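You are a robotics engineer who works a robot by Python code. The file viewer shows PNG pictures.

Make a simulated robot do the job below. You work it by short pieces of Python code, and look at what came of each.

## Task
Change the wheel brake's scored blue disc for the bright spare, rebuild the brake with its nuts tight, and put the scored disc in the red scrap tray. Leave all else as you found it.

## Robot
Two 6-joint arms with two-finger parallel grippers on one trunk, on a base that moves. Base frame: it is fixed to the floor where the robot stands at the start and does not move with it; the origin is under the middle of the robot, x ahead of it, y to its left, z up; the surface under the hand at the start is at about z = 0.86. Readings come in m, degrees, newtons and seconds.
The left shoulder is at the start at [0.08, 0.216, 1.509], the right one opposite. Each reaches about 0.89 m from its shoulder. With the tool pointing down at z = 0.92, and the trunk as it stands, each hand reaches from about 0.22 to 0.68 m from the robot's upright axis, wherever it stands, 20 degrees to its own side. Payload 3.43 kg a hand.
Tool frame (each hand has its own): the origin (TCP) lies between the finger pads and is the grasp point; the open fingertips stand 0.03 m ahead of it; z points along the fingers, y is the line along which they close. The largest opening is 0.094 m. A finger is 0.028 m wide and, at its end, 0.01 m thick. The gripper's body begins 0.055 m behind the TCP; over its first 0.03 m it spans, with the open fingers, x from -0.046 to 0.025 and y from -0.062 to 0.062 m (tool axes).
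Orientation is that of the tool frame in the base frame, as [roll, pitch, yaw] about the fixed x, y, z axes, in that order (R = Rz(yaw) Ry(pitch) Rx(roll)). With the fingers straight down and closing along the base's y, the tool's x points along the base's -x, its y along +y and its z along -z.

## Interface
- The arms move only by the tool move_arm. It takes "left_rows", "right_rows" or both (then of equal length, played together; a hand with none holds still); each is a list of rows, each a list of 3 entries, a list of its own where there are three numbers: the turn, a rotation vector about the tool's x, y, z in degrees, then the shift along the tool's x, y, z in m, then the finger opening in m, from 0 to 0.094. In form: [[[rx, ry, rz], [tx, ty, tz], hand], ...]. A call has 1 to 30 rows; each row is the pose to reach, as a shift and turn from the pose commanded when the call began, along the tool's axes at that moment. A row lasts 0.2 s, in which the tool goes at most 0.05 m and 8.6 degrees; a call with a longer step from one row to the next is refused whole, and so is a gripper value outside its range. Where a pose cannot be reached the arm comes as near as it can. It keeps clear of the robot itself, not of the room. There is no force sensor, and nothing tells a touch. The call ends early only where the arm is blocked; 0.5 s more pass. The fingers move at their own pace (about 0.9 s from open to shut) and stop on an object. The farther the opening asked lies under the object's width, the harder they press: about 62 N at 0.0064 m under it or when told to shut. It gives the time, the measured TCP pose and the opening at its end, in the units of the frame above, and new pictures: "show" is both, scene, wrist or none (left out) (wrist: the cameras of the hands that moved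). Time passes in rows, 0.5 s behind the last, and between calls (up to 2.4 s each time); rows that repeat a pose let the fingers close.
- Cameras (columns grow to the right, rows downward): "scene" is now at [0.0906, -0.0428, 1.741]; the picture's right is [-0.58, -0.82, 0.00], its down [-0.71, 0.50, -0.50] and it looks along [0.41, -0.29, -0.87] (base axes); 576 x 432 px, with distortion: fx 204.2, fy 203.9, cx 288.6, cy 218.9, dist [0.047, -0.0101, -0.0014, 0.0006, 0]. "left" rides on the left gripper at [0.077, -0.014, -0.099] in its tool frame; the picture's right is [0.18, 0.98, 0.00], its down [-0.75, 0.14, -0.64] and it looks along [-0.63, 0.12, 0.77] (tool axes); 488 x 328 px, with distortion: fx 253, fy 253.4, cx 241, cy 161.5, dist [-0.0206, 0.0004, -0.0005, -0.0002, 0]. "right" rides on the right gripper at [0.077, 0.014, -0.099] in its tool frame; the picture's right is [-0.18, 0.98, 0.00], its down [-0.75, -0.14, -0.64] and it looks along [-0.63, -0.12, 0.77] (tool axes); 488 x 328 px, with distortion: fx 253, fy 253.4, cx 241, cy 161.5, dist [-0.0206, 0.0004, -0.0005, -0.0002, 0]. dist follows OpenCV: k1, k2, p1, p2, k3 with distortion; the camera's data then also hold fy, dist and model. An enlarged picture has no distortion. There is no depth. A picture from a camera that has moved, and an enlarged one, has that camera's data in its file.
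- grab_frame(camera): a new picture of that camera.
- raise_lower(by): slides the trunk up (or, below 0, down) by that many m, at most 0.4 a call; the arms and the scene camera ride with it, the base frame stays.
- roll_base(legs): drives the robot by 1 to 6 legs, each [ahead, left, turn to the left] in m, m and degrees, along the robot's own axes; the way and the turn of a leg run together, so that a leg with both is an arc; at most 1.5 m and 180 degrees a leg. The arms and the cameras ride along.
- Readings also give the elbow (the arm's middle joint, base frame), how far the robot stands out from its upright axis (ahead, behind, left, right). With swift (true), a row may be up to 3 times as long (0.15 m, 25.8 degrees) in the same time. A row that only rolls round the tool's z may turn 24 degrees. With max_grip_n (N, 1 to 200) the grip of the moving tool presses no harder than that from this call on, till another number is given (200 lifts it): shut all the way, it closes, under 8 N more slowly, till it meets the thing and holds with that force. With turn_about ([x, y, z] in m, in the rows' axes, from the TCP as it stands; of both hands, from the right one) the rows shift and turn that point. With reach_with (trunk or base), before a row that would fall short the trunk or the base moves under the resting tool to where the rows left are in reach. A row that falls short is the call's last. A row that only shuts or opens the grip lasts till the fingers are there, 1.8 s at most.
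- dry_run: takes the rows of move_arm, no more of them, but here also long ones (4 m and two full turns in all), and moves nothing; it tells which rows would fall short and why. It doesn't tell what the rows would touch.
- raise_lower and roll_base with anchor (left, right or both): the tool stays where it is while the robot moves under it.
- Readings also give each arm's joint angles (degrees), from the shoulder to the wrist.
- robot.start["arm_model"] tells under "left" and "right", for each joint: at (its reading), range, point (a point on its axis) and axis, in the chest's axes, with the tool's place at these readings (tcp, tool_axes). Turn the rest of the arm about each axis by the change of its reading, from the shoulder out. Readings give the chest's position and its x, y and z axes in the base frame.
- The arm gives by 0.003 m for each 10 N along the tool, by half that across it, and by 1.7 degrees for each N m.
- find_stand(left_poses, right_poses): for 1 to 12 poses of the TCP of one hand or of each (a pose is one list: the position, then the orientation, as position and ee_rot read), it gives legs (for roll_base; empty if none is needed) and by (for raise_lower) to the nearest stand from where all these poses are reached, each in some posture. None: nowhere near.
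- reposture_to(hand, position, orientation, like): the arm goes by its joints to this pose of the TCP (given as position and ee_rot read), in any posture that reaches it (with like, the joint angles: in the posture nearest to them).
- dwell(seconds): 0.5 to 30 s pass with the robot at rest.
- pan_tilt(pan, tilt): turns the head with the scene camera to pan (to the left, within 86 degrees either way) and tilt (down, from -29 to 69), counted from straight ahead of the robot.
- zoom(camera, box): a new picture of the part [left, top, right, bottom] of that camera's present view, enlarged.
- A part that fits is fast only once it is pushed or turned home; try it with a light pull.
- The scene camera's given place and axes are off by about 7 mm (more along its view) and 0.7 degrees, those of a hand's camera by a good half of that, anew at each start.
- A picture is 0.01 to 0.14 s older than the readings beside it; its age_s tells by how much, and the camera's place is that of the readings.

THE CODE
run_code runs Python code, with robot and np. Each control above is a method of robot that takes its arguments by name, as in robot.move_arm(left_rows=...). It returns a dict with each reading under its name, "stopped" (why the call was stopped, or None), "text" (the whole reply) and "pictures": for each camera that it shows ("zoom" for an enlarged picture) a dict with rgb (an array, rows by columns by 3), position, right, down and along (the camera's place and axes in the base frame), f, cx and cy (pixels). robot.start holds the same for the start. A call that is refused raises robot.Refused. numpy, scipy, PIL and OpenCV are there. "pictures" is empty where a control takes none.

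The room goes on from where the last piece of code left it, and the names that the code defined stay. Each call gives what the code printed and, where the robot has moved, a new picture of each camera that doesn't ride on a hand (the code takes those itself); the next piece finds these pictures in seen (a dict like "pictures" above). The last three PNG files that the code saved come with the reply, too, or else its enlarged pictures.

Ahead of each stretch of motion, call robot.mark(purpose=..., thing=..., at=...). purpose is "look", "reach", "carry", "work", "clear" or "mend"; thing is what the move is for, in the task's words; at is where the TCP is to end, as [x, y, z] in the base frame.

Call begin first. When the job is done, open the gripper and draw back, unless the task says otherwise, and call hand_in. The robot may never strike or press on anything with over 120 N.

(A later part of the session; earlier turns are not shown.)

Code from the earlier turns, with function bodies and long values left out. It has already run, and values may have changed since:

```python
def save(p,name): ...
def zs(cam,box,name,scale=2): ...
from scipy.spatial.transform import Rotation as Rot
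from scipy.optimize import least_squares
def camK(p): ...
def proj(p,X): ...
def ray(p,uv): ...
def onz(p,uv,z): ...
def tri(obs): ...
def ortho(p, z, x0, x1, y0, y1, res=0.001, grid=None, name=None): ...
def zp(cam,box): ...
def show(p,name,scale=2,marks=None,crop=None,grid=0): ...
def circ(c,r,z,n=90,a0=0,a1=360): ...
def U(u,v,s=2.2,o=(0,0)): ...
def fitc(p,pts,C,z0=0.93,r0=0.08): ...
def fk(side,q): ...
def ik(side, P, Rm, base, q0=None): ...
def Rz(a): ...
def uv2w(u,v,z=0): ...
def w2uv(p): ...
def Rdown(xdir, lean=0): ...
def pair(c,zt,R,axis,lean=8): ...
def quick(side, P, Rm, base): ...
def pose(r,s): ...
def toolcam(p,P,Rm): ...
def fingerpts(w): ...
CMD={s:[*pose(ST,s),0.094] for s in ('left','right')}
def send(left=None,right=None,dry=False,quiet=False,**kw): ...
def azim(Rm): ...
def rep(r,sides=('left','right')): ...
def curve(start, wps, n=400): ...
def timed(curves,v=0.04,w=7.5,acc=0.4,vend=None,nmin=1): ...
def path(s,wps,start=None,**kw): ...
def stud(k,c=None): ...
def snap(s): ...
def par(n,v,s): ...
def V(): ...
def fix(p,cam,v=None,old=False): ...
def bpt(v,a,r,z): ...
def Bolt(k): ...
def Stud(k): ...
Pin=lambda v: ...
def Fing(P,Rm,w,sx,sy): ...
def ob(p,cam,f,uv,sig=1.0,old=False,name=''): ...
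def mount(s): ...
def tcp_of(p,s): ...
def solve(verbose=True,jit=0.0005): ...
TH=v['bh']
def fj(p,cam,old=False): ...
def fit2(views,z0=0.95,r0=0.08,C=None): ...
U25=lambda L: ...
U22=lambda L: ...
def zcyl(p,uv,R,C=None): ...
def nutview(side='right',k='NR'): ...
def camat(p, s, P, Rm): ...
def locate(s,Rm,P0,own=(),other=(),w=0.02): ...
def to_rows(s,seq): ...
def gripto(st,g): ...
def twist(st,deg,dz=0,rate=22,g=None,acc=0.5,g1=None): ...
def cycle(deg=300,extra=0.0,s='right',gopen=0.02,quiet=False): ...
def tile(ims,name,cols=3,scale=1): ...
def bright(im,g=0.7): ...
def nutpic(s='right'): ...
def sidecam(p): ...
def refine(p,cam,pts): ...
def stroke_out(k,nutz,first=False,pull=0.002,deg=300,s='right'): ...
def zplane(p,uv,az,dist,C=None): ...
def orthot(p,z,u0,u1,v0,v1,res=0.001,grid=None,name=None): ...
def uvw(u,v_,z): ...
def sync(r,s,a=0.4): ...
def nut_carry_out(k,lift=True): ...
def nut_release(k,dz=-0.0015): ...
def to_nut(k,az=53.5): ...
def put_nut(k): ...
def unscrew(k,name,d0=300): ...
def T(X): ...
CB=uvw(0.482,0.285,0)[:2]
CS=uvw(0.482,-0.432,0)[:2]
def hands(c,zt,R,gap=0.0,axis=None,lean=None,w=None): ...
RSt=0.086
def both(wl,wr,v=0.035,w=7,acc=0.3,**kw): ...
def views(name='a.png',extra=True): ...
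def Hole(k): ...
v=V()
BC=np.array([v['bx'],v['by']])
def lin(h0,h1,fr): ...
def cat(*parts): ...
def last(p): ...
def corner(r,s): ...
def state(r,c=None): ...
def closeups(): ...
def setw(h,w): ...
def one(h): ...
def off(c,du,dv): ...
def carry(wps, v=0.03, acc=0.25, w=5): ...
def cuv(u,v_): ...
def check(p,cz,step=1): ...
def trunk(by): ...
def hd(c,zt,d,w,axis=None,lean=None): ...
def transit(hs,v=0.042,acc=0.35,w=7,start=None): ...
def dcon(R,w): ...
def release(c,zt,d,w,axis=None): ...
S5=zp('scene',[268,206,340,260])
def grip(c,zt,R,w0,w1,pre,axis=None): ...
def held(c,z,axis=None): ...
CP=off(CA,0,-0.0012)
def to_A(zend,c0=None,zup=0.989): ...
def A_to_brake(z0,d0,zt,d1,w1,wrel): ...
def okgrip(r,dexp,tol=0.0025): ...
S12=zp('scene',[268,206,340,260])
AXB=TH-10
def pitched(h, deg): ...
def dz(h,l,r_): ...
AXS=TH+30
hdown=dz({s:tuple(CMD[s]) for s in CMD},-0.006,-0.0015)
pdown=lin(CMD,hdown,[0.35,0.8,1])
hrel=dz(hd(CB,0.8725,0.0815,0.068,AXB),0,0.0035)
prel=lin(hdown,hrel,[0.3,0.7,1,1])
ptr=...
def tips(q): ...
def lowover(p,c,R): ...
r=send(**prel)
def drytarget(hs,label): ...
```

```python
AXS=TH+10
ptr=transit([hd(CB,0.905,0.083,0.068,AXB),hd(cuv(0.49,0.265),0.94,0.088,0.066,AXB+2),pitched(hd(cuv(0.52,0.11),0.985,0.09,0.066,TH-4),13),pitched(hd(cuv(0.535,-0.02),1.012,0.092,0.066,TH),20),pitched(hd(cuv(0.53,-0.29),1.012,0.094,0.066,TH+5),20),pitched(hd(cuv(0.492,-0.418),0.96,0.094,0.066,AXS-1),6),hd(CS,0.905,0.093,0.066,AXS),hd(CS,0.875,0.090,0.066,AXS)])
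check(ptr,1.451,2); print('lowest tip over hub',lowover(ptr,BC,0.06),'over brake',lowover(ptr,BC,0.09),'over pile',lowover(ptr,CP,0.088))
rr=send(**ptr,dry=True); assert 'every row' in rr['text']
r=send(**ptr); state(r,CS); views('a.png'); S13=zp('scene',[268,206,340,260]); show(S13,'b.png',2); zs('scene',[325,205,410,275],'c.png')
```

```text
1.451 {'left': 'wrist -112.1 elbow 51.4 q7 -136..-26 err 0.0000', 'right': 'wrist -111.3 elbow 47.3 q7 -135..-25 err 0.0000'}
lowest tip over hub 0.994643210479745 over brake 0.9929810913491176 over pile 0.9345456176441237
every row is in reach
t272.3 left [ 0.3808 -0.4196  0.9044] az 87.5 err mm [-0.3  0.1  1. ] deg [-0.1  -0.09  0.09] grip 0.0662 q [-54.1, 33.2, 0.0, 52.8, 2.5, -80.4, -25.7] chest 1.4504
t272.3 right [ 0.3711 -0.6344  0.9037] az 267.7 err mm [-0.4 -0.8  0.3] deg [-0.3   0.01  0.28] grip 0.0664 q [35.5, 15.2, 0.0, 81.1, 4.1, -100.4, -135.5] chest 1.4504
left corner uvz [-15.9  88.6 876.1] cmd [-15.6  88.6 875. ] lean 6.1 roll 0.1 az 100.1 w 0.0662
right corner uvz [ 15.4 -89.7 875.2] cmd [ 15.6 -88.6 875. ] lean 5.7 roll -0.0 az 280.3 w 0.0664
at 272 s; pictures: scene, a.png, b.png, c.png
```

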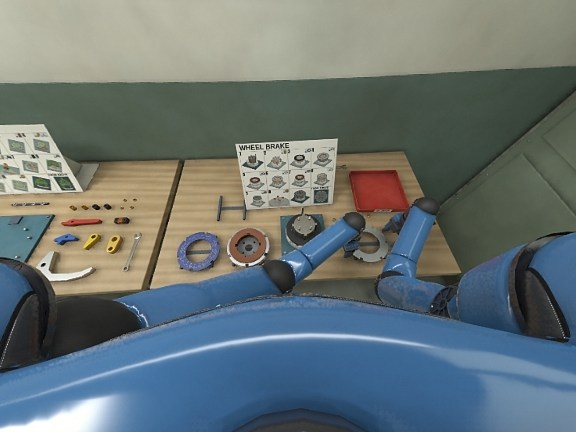

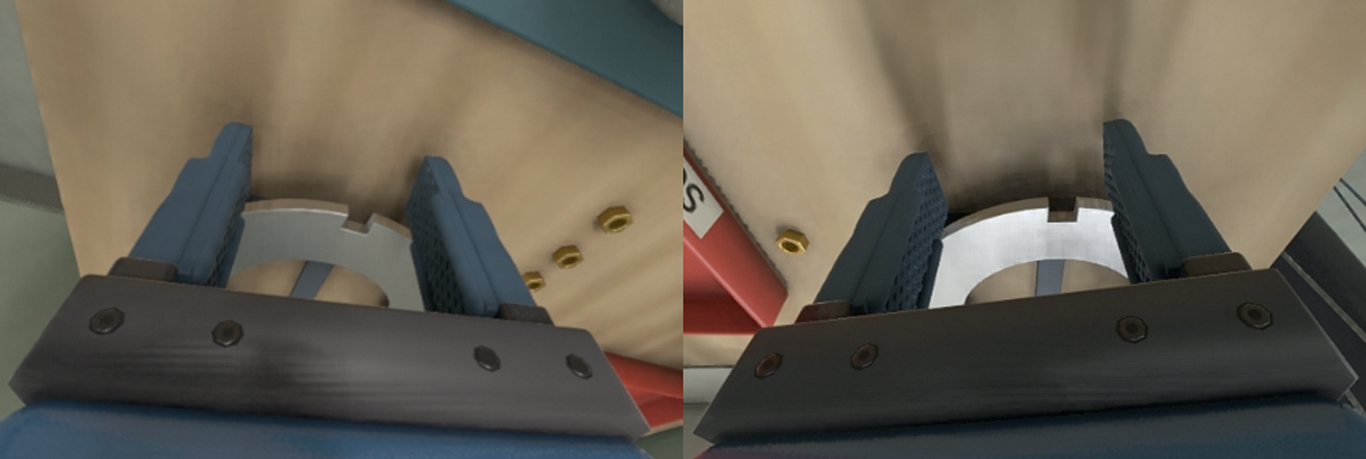

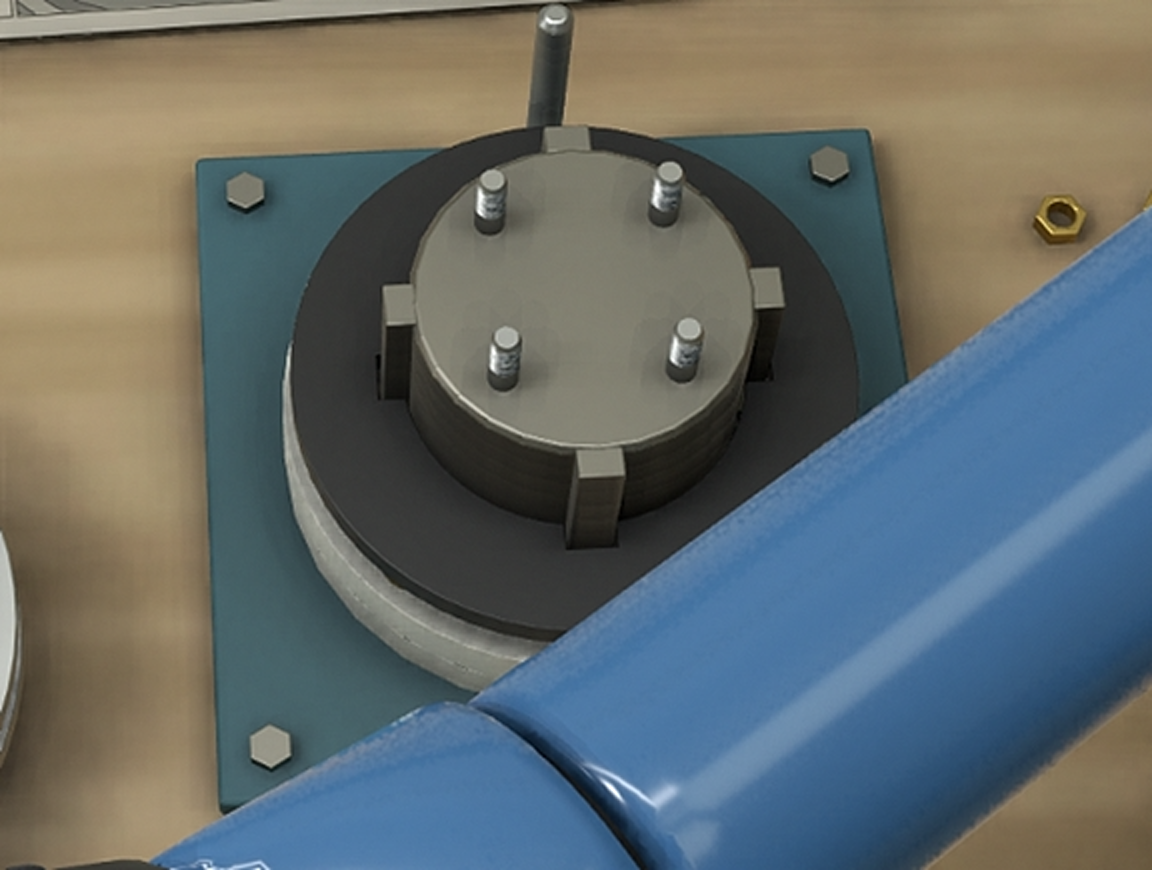

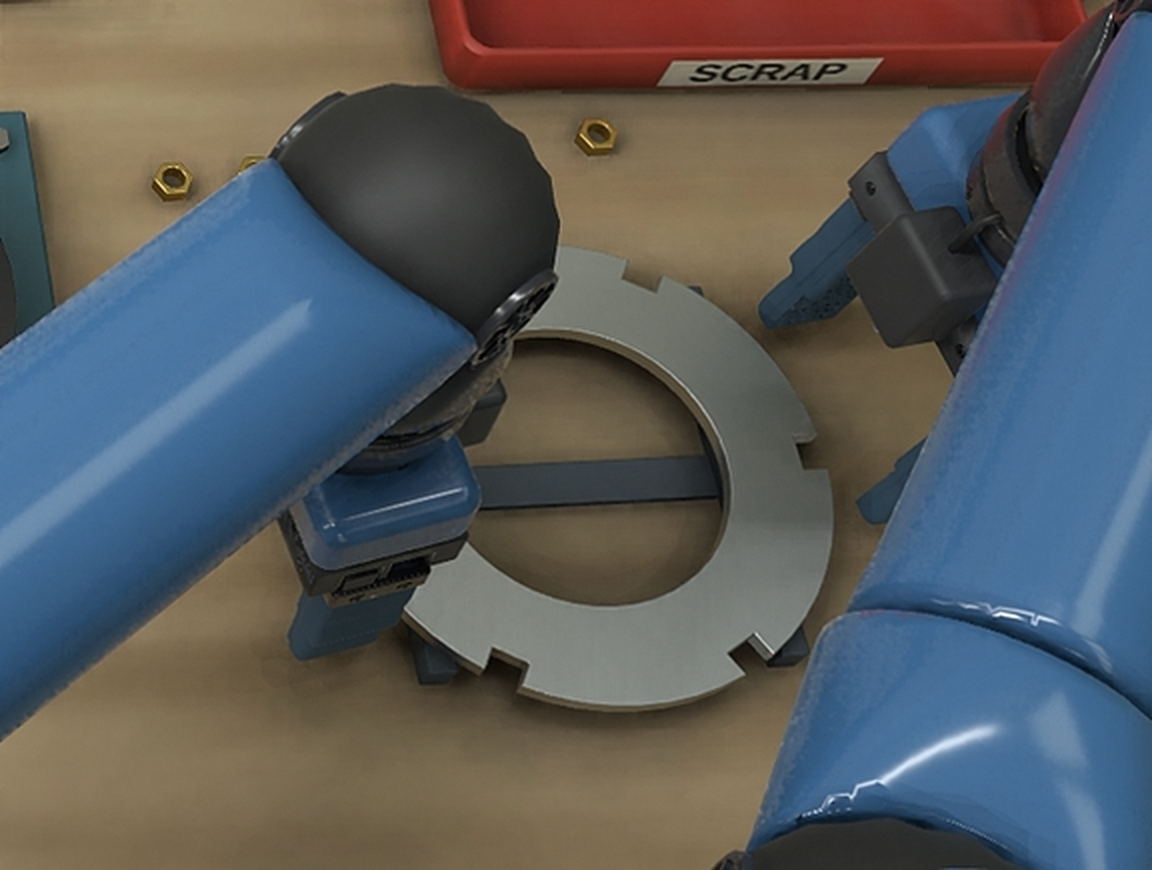

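```python
L14=zp('left',[150,100,330,220]); R14=zp('right',[150,100,330,220]); S14=zp('scene',[325,205,410,275])
def steelpts(c,z,ang,n=240):
    pts=[circ(c,0.086,z,n),circ(c,0.052,z,n//2)]
    for k in range(6):
        a=np.radians(ang+60*k); e=np.array([np.cos(a),np.sin(a),0]); t=np.array([-e[1],e[0],0]); o=np.array([c[0],c[1],z])
        pts.append([o+e*rr+t*sg*0.006 for rr in np.linspace(0.077,0.086,6) for sg in (1,-1)]+[o+e*0.077+t*x for x in np.linspace(-.006,.006,6)])
    return np.vstack(pts)
for s,p in (('left',L14),('right',R14)):
    q=camat(p,s,*pose(r,s)); show(q,s+'.png',2.2,marks=[(steelpts(CS,0.880,TH+30),(255,0,0))])
q=fix(S14,'scene'); orthot(q,0.868,0.56,0.68,-0.52,-0.29,0.0002,0.01,'c.png')
```

```text
at 272 s; pictures: left.png, right.png, c.png
```

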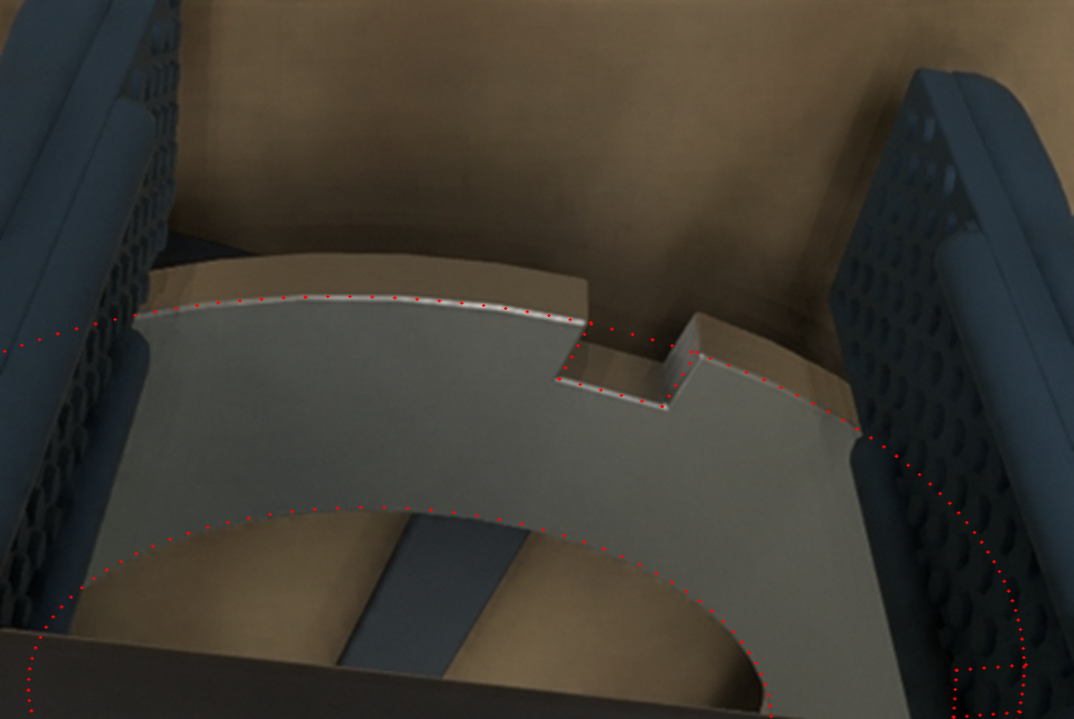

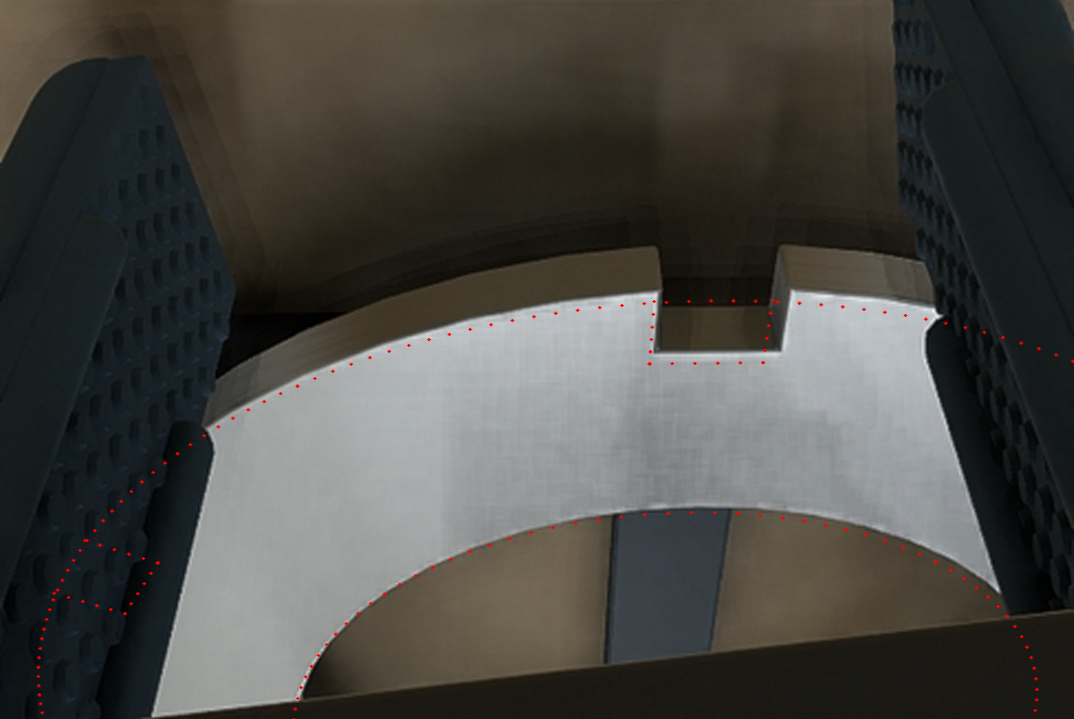

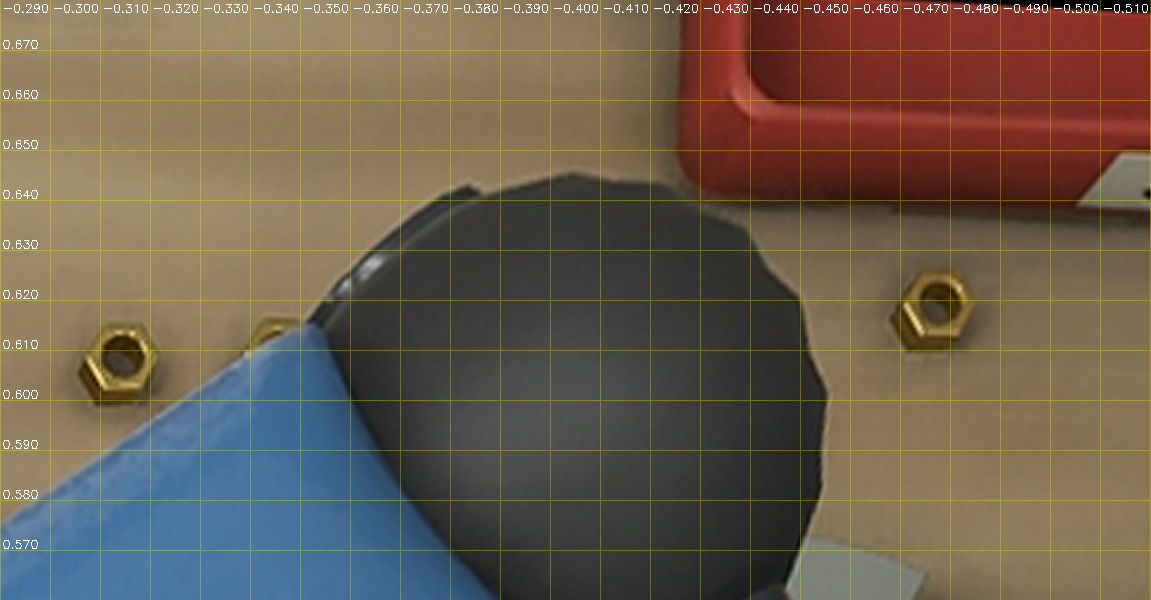

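```python
for s in CMD: sync(r,s,0.5)
p=grip(off(CS,-0.0003,-0.0004),0.8725,RSt,0.066,0.056,0.0062,AXS)
for i,z in ((2,0.0005),(3,0.0015),(4,0.0015)): P_,R_,g_=p['left'][i]; p['left'][i]=(P_+[0,0,z],R_,g_)
r=send(**p); state(r,CS); okgrip(r,0.0803); CU=closeups()
robot.mark(purpose='carry',thing='bright spare disc',at=held(BC,0.917,TH-20)['right'][0].tolist())
r=trunk(0.045); state(r,CS); CU2=closeups(); tile([bright(x['rgb'],.8) for x in CU+CU2],'a.png',2,1.3)
AXP=TH-20
p=carry([(cuv(0.485,-0.428),0.95,AXS-2),(cuv(0.51,-0.35),0.992,TH),(cuv(0.536,-0.22),0.998,AXP+4),(BC,0.992,AXP),(BC,0.9685,AXP)],acc=0.22)
check(p,r['chest position'][2]); print('lowest tip over brake',lowover(p,BC,0.065)); send(**p,dry=True)
mid=np.array([(a[0]+a[1]@[-0.014,0,0.03]+b[0]+b[1]@[-0.014,0,0.03])/2 for a,b in zip(p['left'],p['right'])]); print(np.round(np.c_[np.linalg.norm(mid[:,:2]-BC,axis=1),mid[:,2]],3).T)
```

```text
t274.1 left [ 0.3788 -0.4298  0.9009] az 87.4 err mm [-1.3  5.4 -1.5] deg [ 1.43  0.63 -0.08] grip 0.0577 q [-54.6, 37.4, 0.0, 44.6, 2.6, -78.2, -25.5] chest 1.4504
t274.1 right [ 0.3732 -0.6248  0.901 ] az 267.0 err mm [ 1.4 -6.1  0.1] deg [-1.42 -0.33 -0.45] grip 0.0568 q [34.4, 13.5, 0.0, 83.1, 3.6, -99.5, -133.9] chest 1.4504
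left corner uvz [-16.2  78.9 872.1] cmd [-13.3  73.2 874. ] lean 4.6 roll -0.7 az 100.0 w 0.0577
right corner uvz [ 15.8 -80.3 872.2] cmd [ 12.7 -74.  872.5] lean 4.6 roll -0.4 az 279.6 w 0.0568
half span 0.0812
chest [0.0442, -0.0898, 1.4928] [-0.827, 0.013]
left corner uvz [-14.9  79.3 910.9] cmd [-13.3  73.2 919. ] lean 4.3 roll -0.5 az 99.9 w 0.0576
right corner uvz [ 15.1 -79.2 915.8] cmd [ 12.7 -74.  917.5] lean 4.7 roll -0.3 az 279.5 w 0.0566
1.4928 {'left': 'wrist -106.8 elbow 47.6 q7 -85..-25 err 0.0000', 'right': 'wrist -114.0 elbow 84.5 q7 -134..-64 err 0.0000'}
lowest tip over brake 0.9931135016196526
every row is in reach
[[0.276 0.275 0.271 0.257 0.232 0.204 0.175 0.146 0.117 0.088 0.058 0.03  0.007 0.    0.    0.   ]
 [0.923 0.933 0.949 0.967 0.98  0.99  0.993 0.995 0.997 0.998 0.998 0.997 0.995 0.983 0.973 0.969]]
at 275 s; pictures: scene, a.png
```

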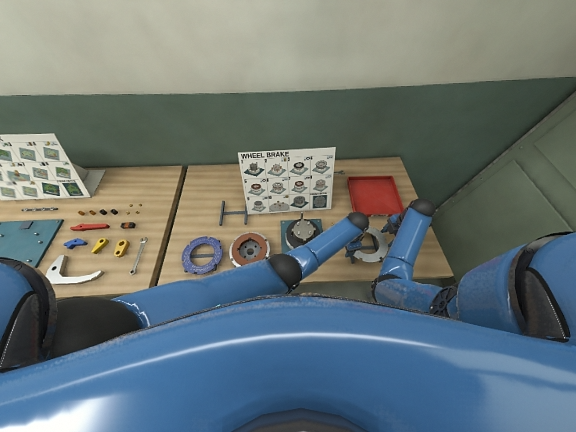

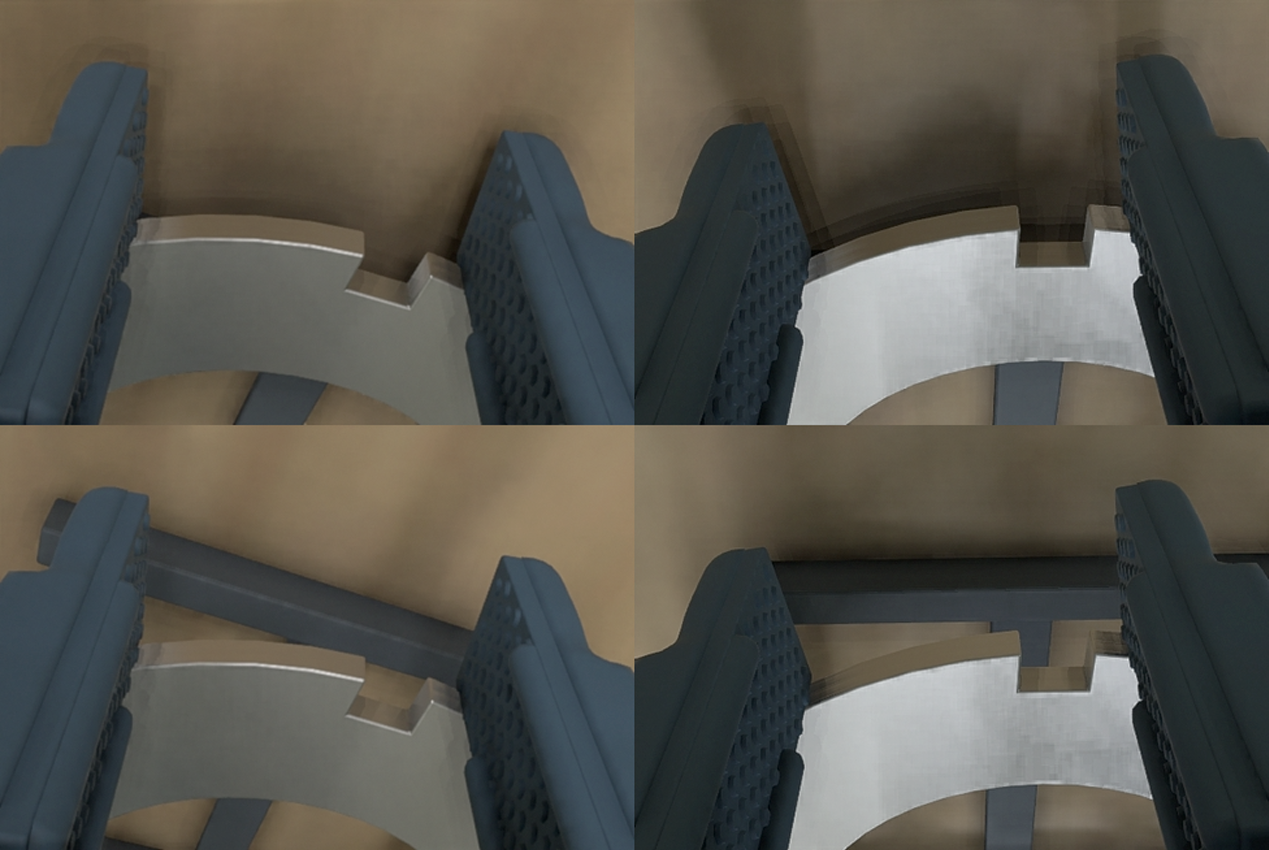

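```python
p=carry([(cuv(0.488,-0.428),0.95,AXS-2),(cuv(0.522,-0.35),0.990,TH),(cuv(0.548,-0.22),0.9965,AXP+6),(BC,0.991,AXP),(BC,0.9685,AXP)],acc=0.22)
check(p,r['chest position'][2])
r=send(**p); state(r); okgrip(r,0.0803); CU=closeups(); S15=zp('scene',[272,208,336,256]); show(S15,'b.png',2.2,grid=50)
```

```text
1.4928 {'left': 'wrist -106.5 elbow 47.5 q7 -85..-26 err 0.0000', 'right': 'wrist -113.0 elbow 84.4 q7 -134..-64 err 0.0000'}
t278.9 left [ 0.5451 -0.1941  0.9948] az 57.4 err mm [ 2.8  5.6 -2.8] deg [ 1.15 -0.62 -0.03] grip 0.0571 q [-23.3, 20.1, 0.0, 82.4, 4.9, -102.3, -85.3] chest 1.4945
t278.9 right [ 0.4419 -0.3584  0.9939] az 236.5 err mm [-1.5 -4.  -2.2] deg [-1.59  1.04 -0.92] grip 0.056 q [-4.4, 2.2, 0.0, 106.3, 3.9, -106.6, -63.8] chest 1.4945
left corner uvz [ 27.2  76.9 966. ] cmd [ 25.6  70.3 969.2] lean 4.7 roll -0.1 az 70.0 w 0.0571
right corner uvz [-26.3 -75.5 965. ] cmd [-25.6 -70.3 967.8] lean 4.1 roll 0.0 az 249.1 w 0.056
half span 0.0808
at 279 s; pictures: scene, a.png, b.png
```

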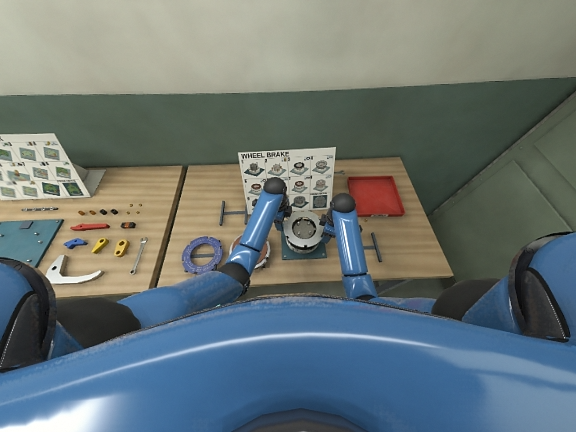

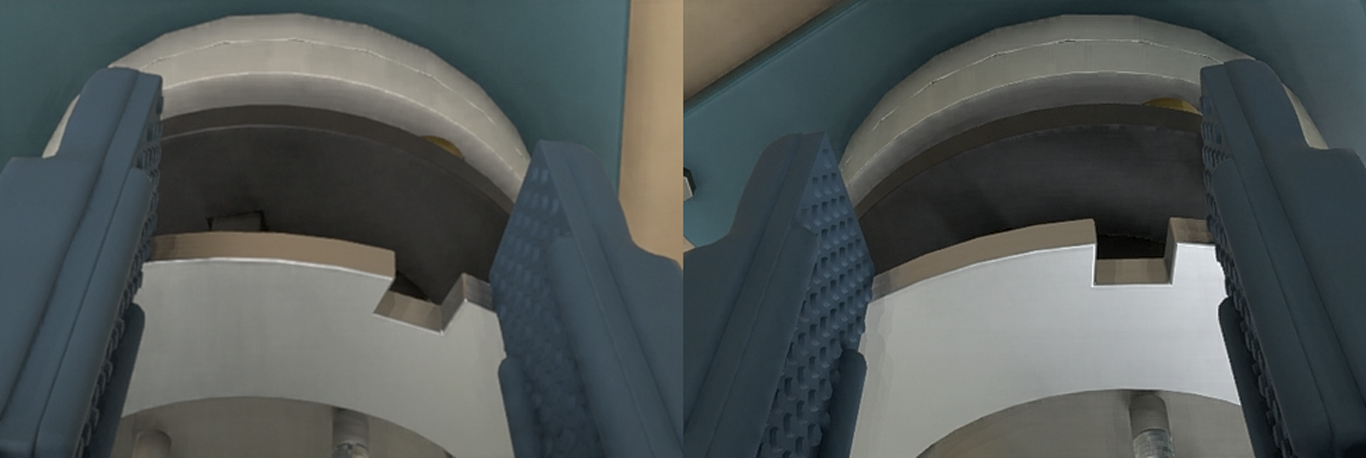

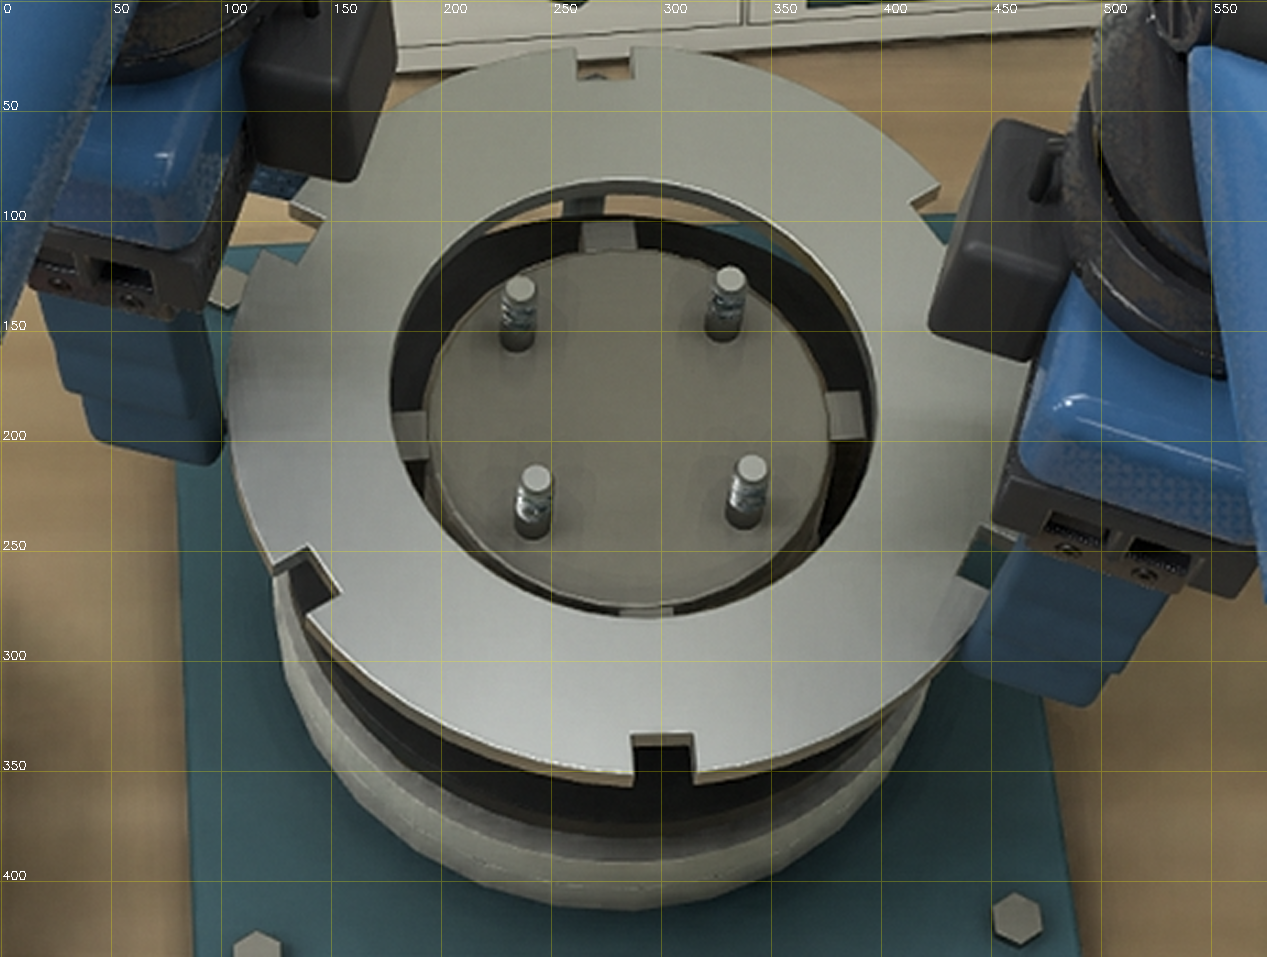

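```python
def scenecam(p,studs,sc):
    v=V(); return refine(p,'scene',[(Stud(k)(v),U(*uv,sc)) for k,uv in studs.items()])
def refine(p,cam,pts,sig=0.003):
    q=fix(p,cam)
    def f(d):
        qq=dict(q); qq['position']=q['position']+d
        return np.r_[np.concatenate([proj(qq,X)[0]-uv for X,uv in pts]),d/sig*0.3]
    s=least_squares(f,np.zeros(3),x_scale=0.001); qq=dict(q); qq['position']=q['position']+s.x; return qq,np.round(s.x*1000,1),np.round(s.fun[:-3],1)
def edgemodel(kind):
    # points and outward normals of the top face's outline, in the disc's own axes
    P=[];N=[]
    def arc(R,skip,sg):
        for a in np.arange(0,360,2.0):
            if any(abs((a-b+180)%360-180)<h for b,h in skip): continue
            e=np.array([np.cos(np.radians(a)),np.sin(np.radians(a))]); P.append(e*R); N.append(e*sg)
    def slot(a,r0,r1,hw,rb):
        e=np.array([np.cos(np.radians(a)),np.sin(np.radians(a))]); t=np.array([-e[1],e[0]])
        for rr in np.linspace(r0,r1,8):
            for sg in (1,-1): P.append(e*rr+t*sg*hw); N.append(-t*sg)
        for x in np.linspace(-hw*.7,hw*.7,6): P.append(e*rb+t*x); N.append(e)
    if kind=='steel':
        arc(DIM['Rs'],[(60*k,6) for k in range(6)],1); arc(DIM['rs'],[],-1)
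        for k in range(6): slot(60*k,0.0785,0.0845,DIM['ns'],0.077)
    elif kind=='brown':
        arc(0.075,[],1); arc(DIM['rb'],[(90*k,12) for k in range(4)],-1)
        for k in range(4): slot(90*k,0.045,0.051,DIM['nb'],DIM['sb'])
    else:
        arc(0.075,[],1); arc(0.016,[],-1)
        for a0 in (45,135,225,315):
            c=0.032*np.array([np.cos(np.radians(a0)),np.sin(np.radians(a0))])
            for a in np.arange(0,360,20.): e=np.array([np.cos(np.radians(a)),np.sin(np.radians(a))]); P.append(c+e*DIM['rh']); N.append(-e)
    return np.array(P),np.array(N)
DIM=dict(Rs=0.086,rs=0.052,ns=0.0063,rb=0.0438,nb=0.0065,sb=0.0522,rh=0.0046)
def place(P2,c,ang,z,tilt=(0,0)):
    Q=Rz(ang)[:2,:2]; xy=P2@Q.T; uv_=xy@Rz(TH)[:2,:2]
    return np.c_[xy+np.array(c)[:2],z+uv_[:,0]*tilt[0]+uv_[:,1]*tilt[1]]
def clickfit(q,z,pts,rings,c0=None,ang0=None,sc=2.2,tilt=(0,0)):
    # pts: (model xy, pixel); rings: (radius, pixel)
    c0=BC if c0 is None else c0; ang0=TH if ang0 is None else ang0
    def f(x):
        c=off(c0,x[0],x[1]); out=[]
        for m,uv in pts: out+=list((proj(q,place(np.array([m]),c,ang0+x[2],z,tilt))[0]-U(*uv,sc)))
        for R,uv in rings:
            X=onz(q,[U(*uv,sc)],z)[0]; d=T(X-[*c,0])[0]; X=onz(q,[U(*uv,sc)],z+d[0]*tilt[0]+d[1]*tilt[1])[0]; out.append((np.linalg.norm(X[:2]-c)-R)*q['f']/np.linalg.norm(X-q['position']))
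        return np.array(out)
    s=least_squares(f,np.zeros(3),x_scale=[.001,.001,1]); print('du %.2f dv %.2f mm, turn %.2f deg'%(s.x[0]*1e3,s.x[1]*1e3,s.x[2]),np.round(s.fun,1)); return s.x
def nc(a,sg,r=0.077,hw=0.0063): e=np.array([np.cos(np.radians(a)),np.sin(np.radians(a))]); return e*r+np.array([-e[1],e[0]])*sg*hw
q,d,e=scenecam(S15,{'FL':(520,288),'FR':(730,278),'NR':(753,468),'NL':(536,477)},2.2); print(d,e)
ztop=0.9655+(0.8801-0.87215)
x=clickfit(q,ztop,[(nc(0,1),(578,79)),(nc(0,-1),(632,78)),(nc(180,-1),(631,734)),(nc(180,1),(692,733)),(nc(120,-1),(308,545)),(nc(120,1),(341,594)),(nc(-60,1),(910,203)),(nc(60,-1),(327,220)),(nc(-120,1),(980,526)),(nc(-120,-1),(956,575))],[(0.052,(389,390)),(0.052,(878,405)),(0.052,(648,618)),(0.052,(615,180))])
show(q,'a.png',2.2,marks=[(place(edgemodel('steel')[0],off(BC,x[0],x[1]),TH+x[2],ztop),(255,0,0))])
# the same measure on the discs as they came off, for reference
for S,sc,st in ((S12,2,{'FL':(487,260),'FR':(657,252),'NR':(675,405),'NL':(499,413)}),):
    q2,d,e=scenecam(S,st,sc); print(d,e)
    clickfit(q2,0.9617+0.0085,[(nc(0,1),(528,103)),(nc(0,-1),(572,101)),(nc(180,-1),(580,624)),(nc(180,1),(628,623)),(nc(120,-1),(316,478)),(nc(120,1),(340,516))],[(0.052,(381,350)),(0.052,(776,360)),(0.052,(590,530))],sc=2)
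q2,d,e=scenecam(S5,{'FL':(537,286),'FR':(725,277),'NR':(744,444),'NL':(552,453)},2.2); print(d,e)
clickfit(q2,0.956,[(nc(0,1),(581,138)),(nc(0,-1),(630,136)),(nc(180,-1),(636,709)),(nc(180,1),(691,707)),(nc(120,-1),(351,547)),(nc(120,1),(381,590)),(nc(-120,1),(941,520)),(nc(-120,-1),(919,565))],[(0.052,(419,415)),(0.052,(848,420)),(0.052,(650,606)),(0.052,(620,224))])
print('pin',T(onz(q2,[U(604,106)],0.9614)-[*BC,0]))
```

```text
[-0.7  0.3  0.8] [-0.1 -0.1  0.2 -0.1 -0.3 -0.2  0.2  0.4]
du -0.14 dv -0.08 mm, turn -0.97 deg [ 0.5  2.7  1.8  2.3 -0.6 -1.1 -0.2 -1.6  0.8  0.1  0.4 -0.8 -0.5  0.5 -0.2  1.2 -0.7 -1.4 -0.8 -1.5 -0.4 -0.1  0.2  0.7]
[-0.9  0.7  0.9] [-0.3 -0.2 -0.1 -0.2 -0.1  0.   0.4  0.3]
du -0.23 dv 0.31 mm, turn -0.01 deg [-0.1 -0.1  0.7 -0.2 -0.9  0.1  0.1 -0.6  0.7 -0.1  2.  -0.3 -1.4  1.2 -1.2]
[-1.4  1.1  2.5] [ 0.2 -0.4 -0.3 -0.3  0.   0.3  0.1  0.4]
du 0.09 dv -0.22 mm, turn -0.03 deg [ 0.3  1.4  0.5  1.3  0.1 -0.9 -0.4 -1.2  1.5  0.5  1.  -0.6 -2.  -0.  -1.3 -1.   0.5  0.2 -0.5  0.6]
pin [[0.0839 0.0001 0.9614]]
at 279 s; pictures: a.png
```

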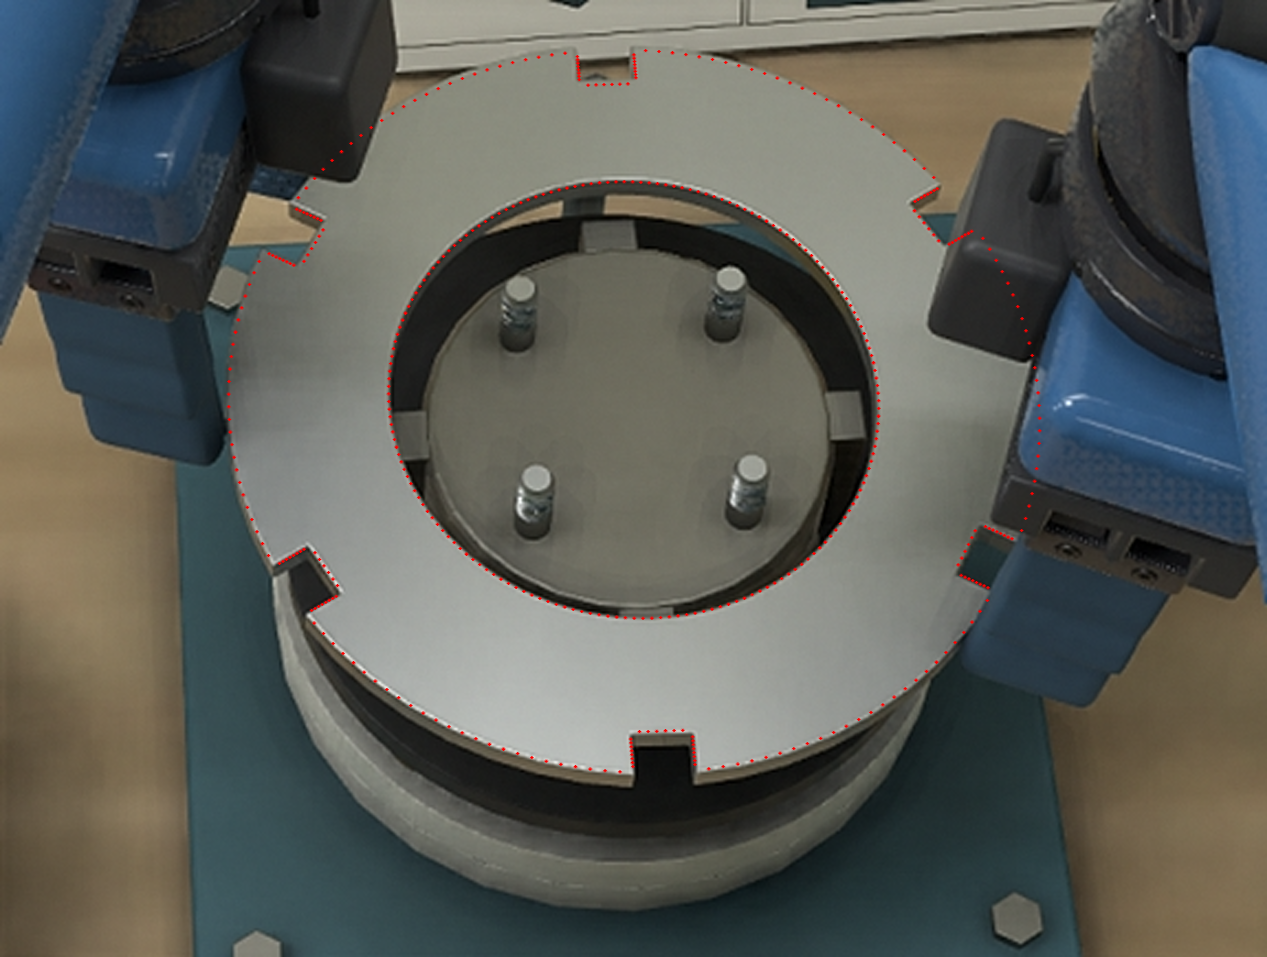

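```python
def mid(h=None):
    h=h or CMD; k=[h[s][0]+h[s][1]@np.array([-0.014,0,0.03]) for s in ('left','right')]; return (k[0]+k[1])/2, np.degrees(np.arctan2(*(k[0]-k[1])[[1,0]]))-90
def nudge(steps):
    # steps: (du,dv,dturn,z) from the present command, one row each
    m,ax=mid(); out={s:[] for s in CMD}
    for du,dv,da,z in steps:
        Q=Rz(da); c=np.array([*off(m[:2],du,dv),z])
        for s in CMD: out[s].append((c+Q@(CMD[s][0]-m),Q@CMD[s][1],CMD[s][2]))
    return out
def zc(r): return np.mean([corner(r,s)[2] for s in CMD])
r=send(**nudge([(0.0001,0,0.6,0.9672),(0.0001,0,1.0,0.965),(0.0001,0,1.0,0.962),(0.0001,0,1.0,0.959),(0.0001,0,1.0,0.956),(0.0001,0,1.0,0.954)])); state(r); CU=closeups(); S16=zp('scene',[272,208,336,256]); show(S16,'b.png',2.2)
```

```text
t280.3 left [ 0.5442 -0.1932  0.9788] az 58.4 err mm [ 3.1  5.6 -4.3] deg [ 1.07 -0.54 -0.03] grip 0.0568 q [-23.3, 19.7, 0.0, 80.4, 5.0, -99.7, -84.5] chest 1.4945
t280.3 right [ 0.4424 -0.3607  0.9775] az 237.4 err mm [-2.5 -5.4 -4.1] deg [-1.42  1.13 -1.  ] grip 0.056 q [-4.1, 2.1, 0.0, 103.6, 4.1, -104.1, -65.2] chest 1.4945
left corner uvz [ 26.4  77.5 950.1] cmd [ 24.4  70.7 954.8] lean 4.8 roll -0.1 az 71.0 w 0.0568
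right corner uvz [-25.6 -77.4 948.6] cmd [-24.2 -70.7 953.2] lean 4.2 roll 0.2 az 250.0 w 0.056
at 280 s; pictures: scene, a.png, b.png
```

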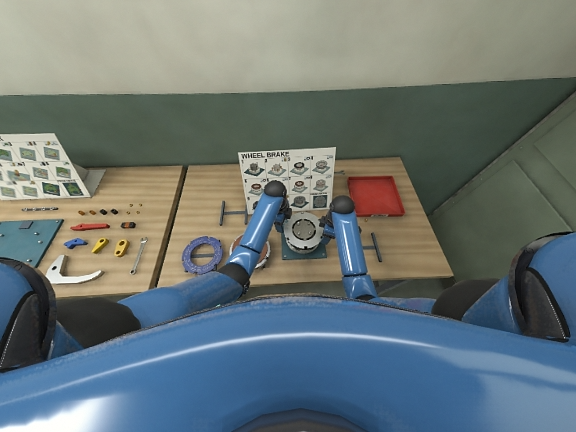

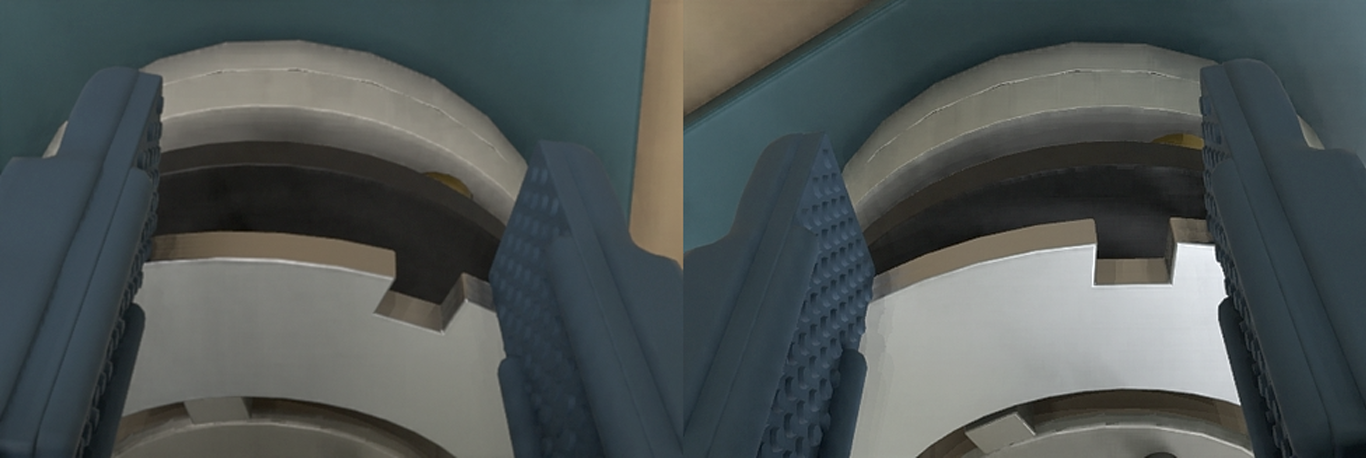

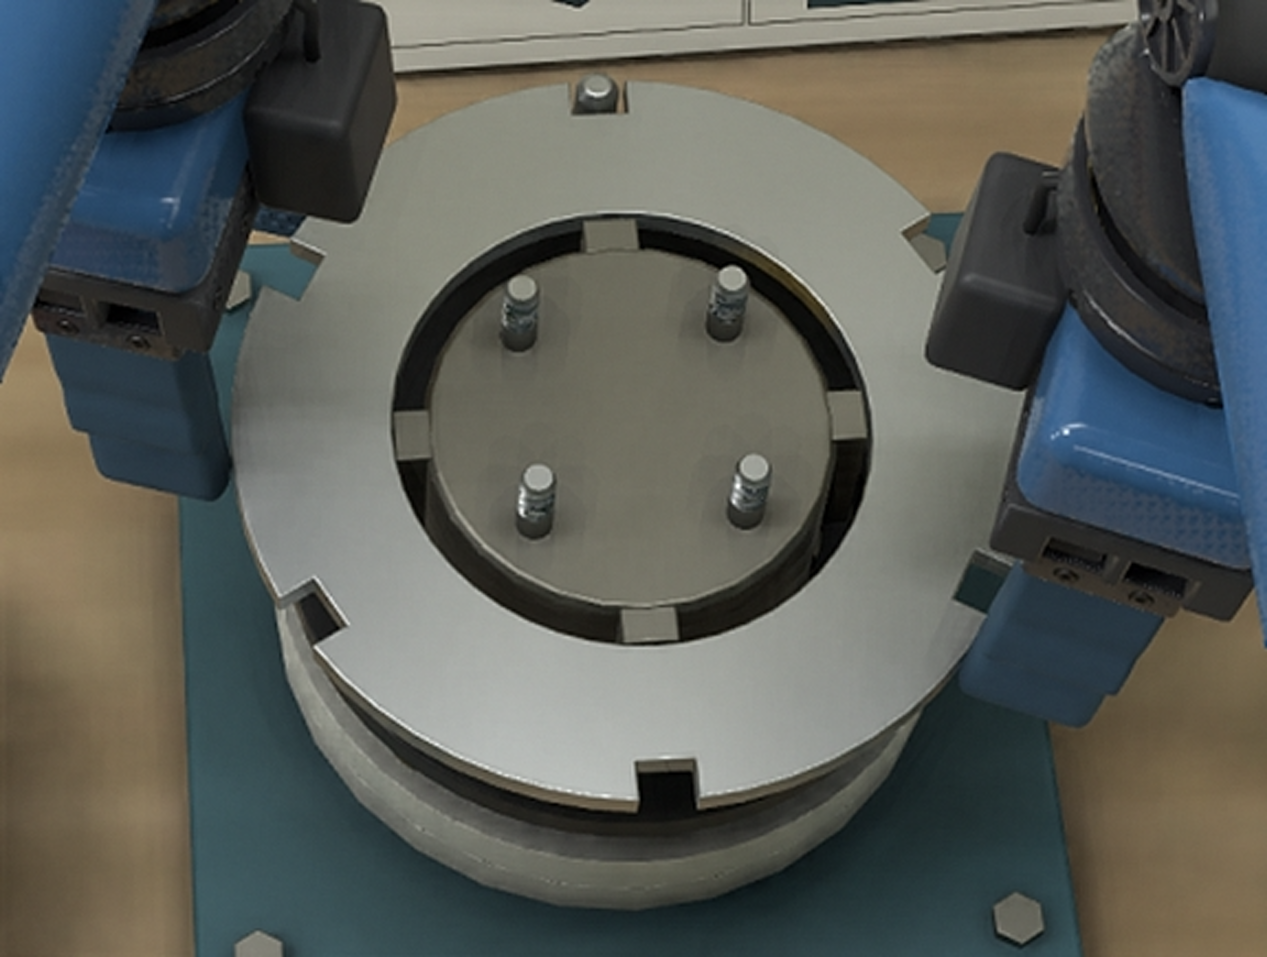

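```python
def lower_to(z,v=0.009):
    m,ax=mid(); return carry([(m[:2],z,ax)],v=v,acc=0.4)
r=send(**lower_to(0.9165)); state(r); CU=closeups(); S17=zp('scene',[272,208,336,256]); show(S17,'b.png',2.2)
L=zp('left',[110,35,370,225]); q=camat(L,'left',*pose(r,'left')); show(q,'c.png',2.2,marks=[(steelpts(BC,0.9245,TH),(255,0,0))])
```

```text
t282.0 left [ 0.5425 -0.1931  0.9451] az 58.4 err mm [ 1.4  5.7 -0.5] deg [ 1.21 -0.51 -0.04] grip 0.0571 q [-23.4, 19.9, 0.0, 73.7, 4.8, -93.4, -84.9] chest 1.4945
t282.0 right [ 0.4414 -0.3614  0.9469] az 237.6 err mm [-3.5 -6.1  2.8] deg [-1.16  0.6  -0.83] grip 0.056 q [-3.9, 1.5, 0.0, 98.3, 4.2, -97.8, -65.9] chest 1.4945
left corner uvz [ 24.7  77.3 916.3] cmd [ 24.4  70.7 917.2] lean 4.7 roll -0.2 az 71.0 w 0.0571
right corner uvz [-26.3 -78.1 918.1] cmd [-24.2 -70.7 915.8] lean 4.7 roll -0.1 az 250.2 w 0.056
at 282 s; pictures: scene, a.png, b.png, c.png
```

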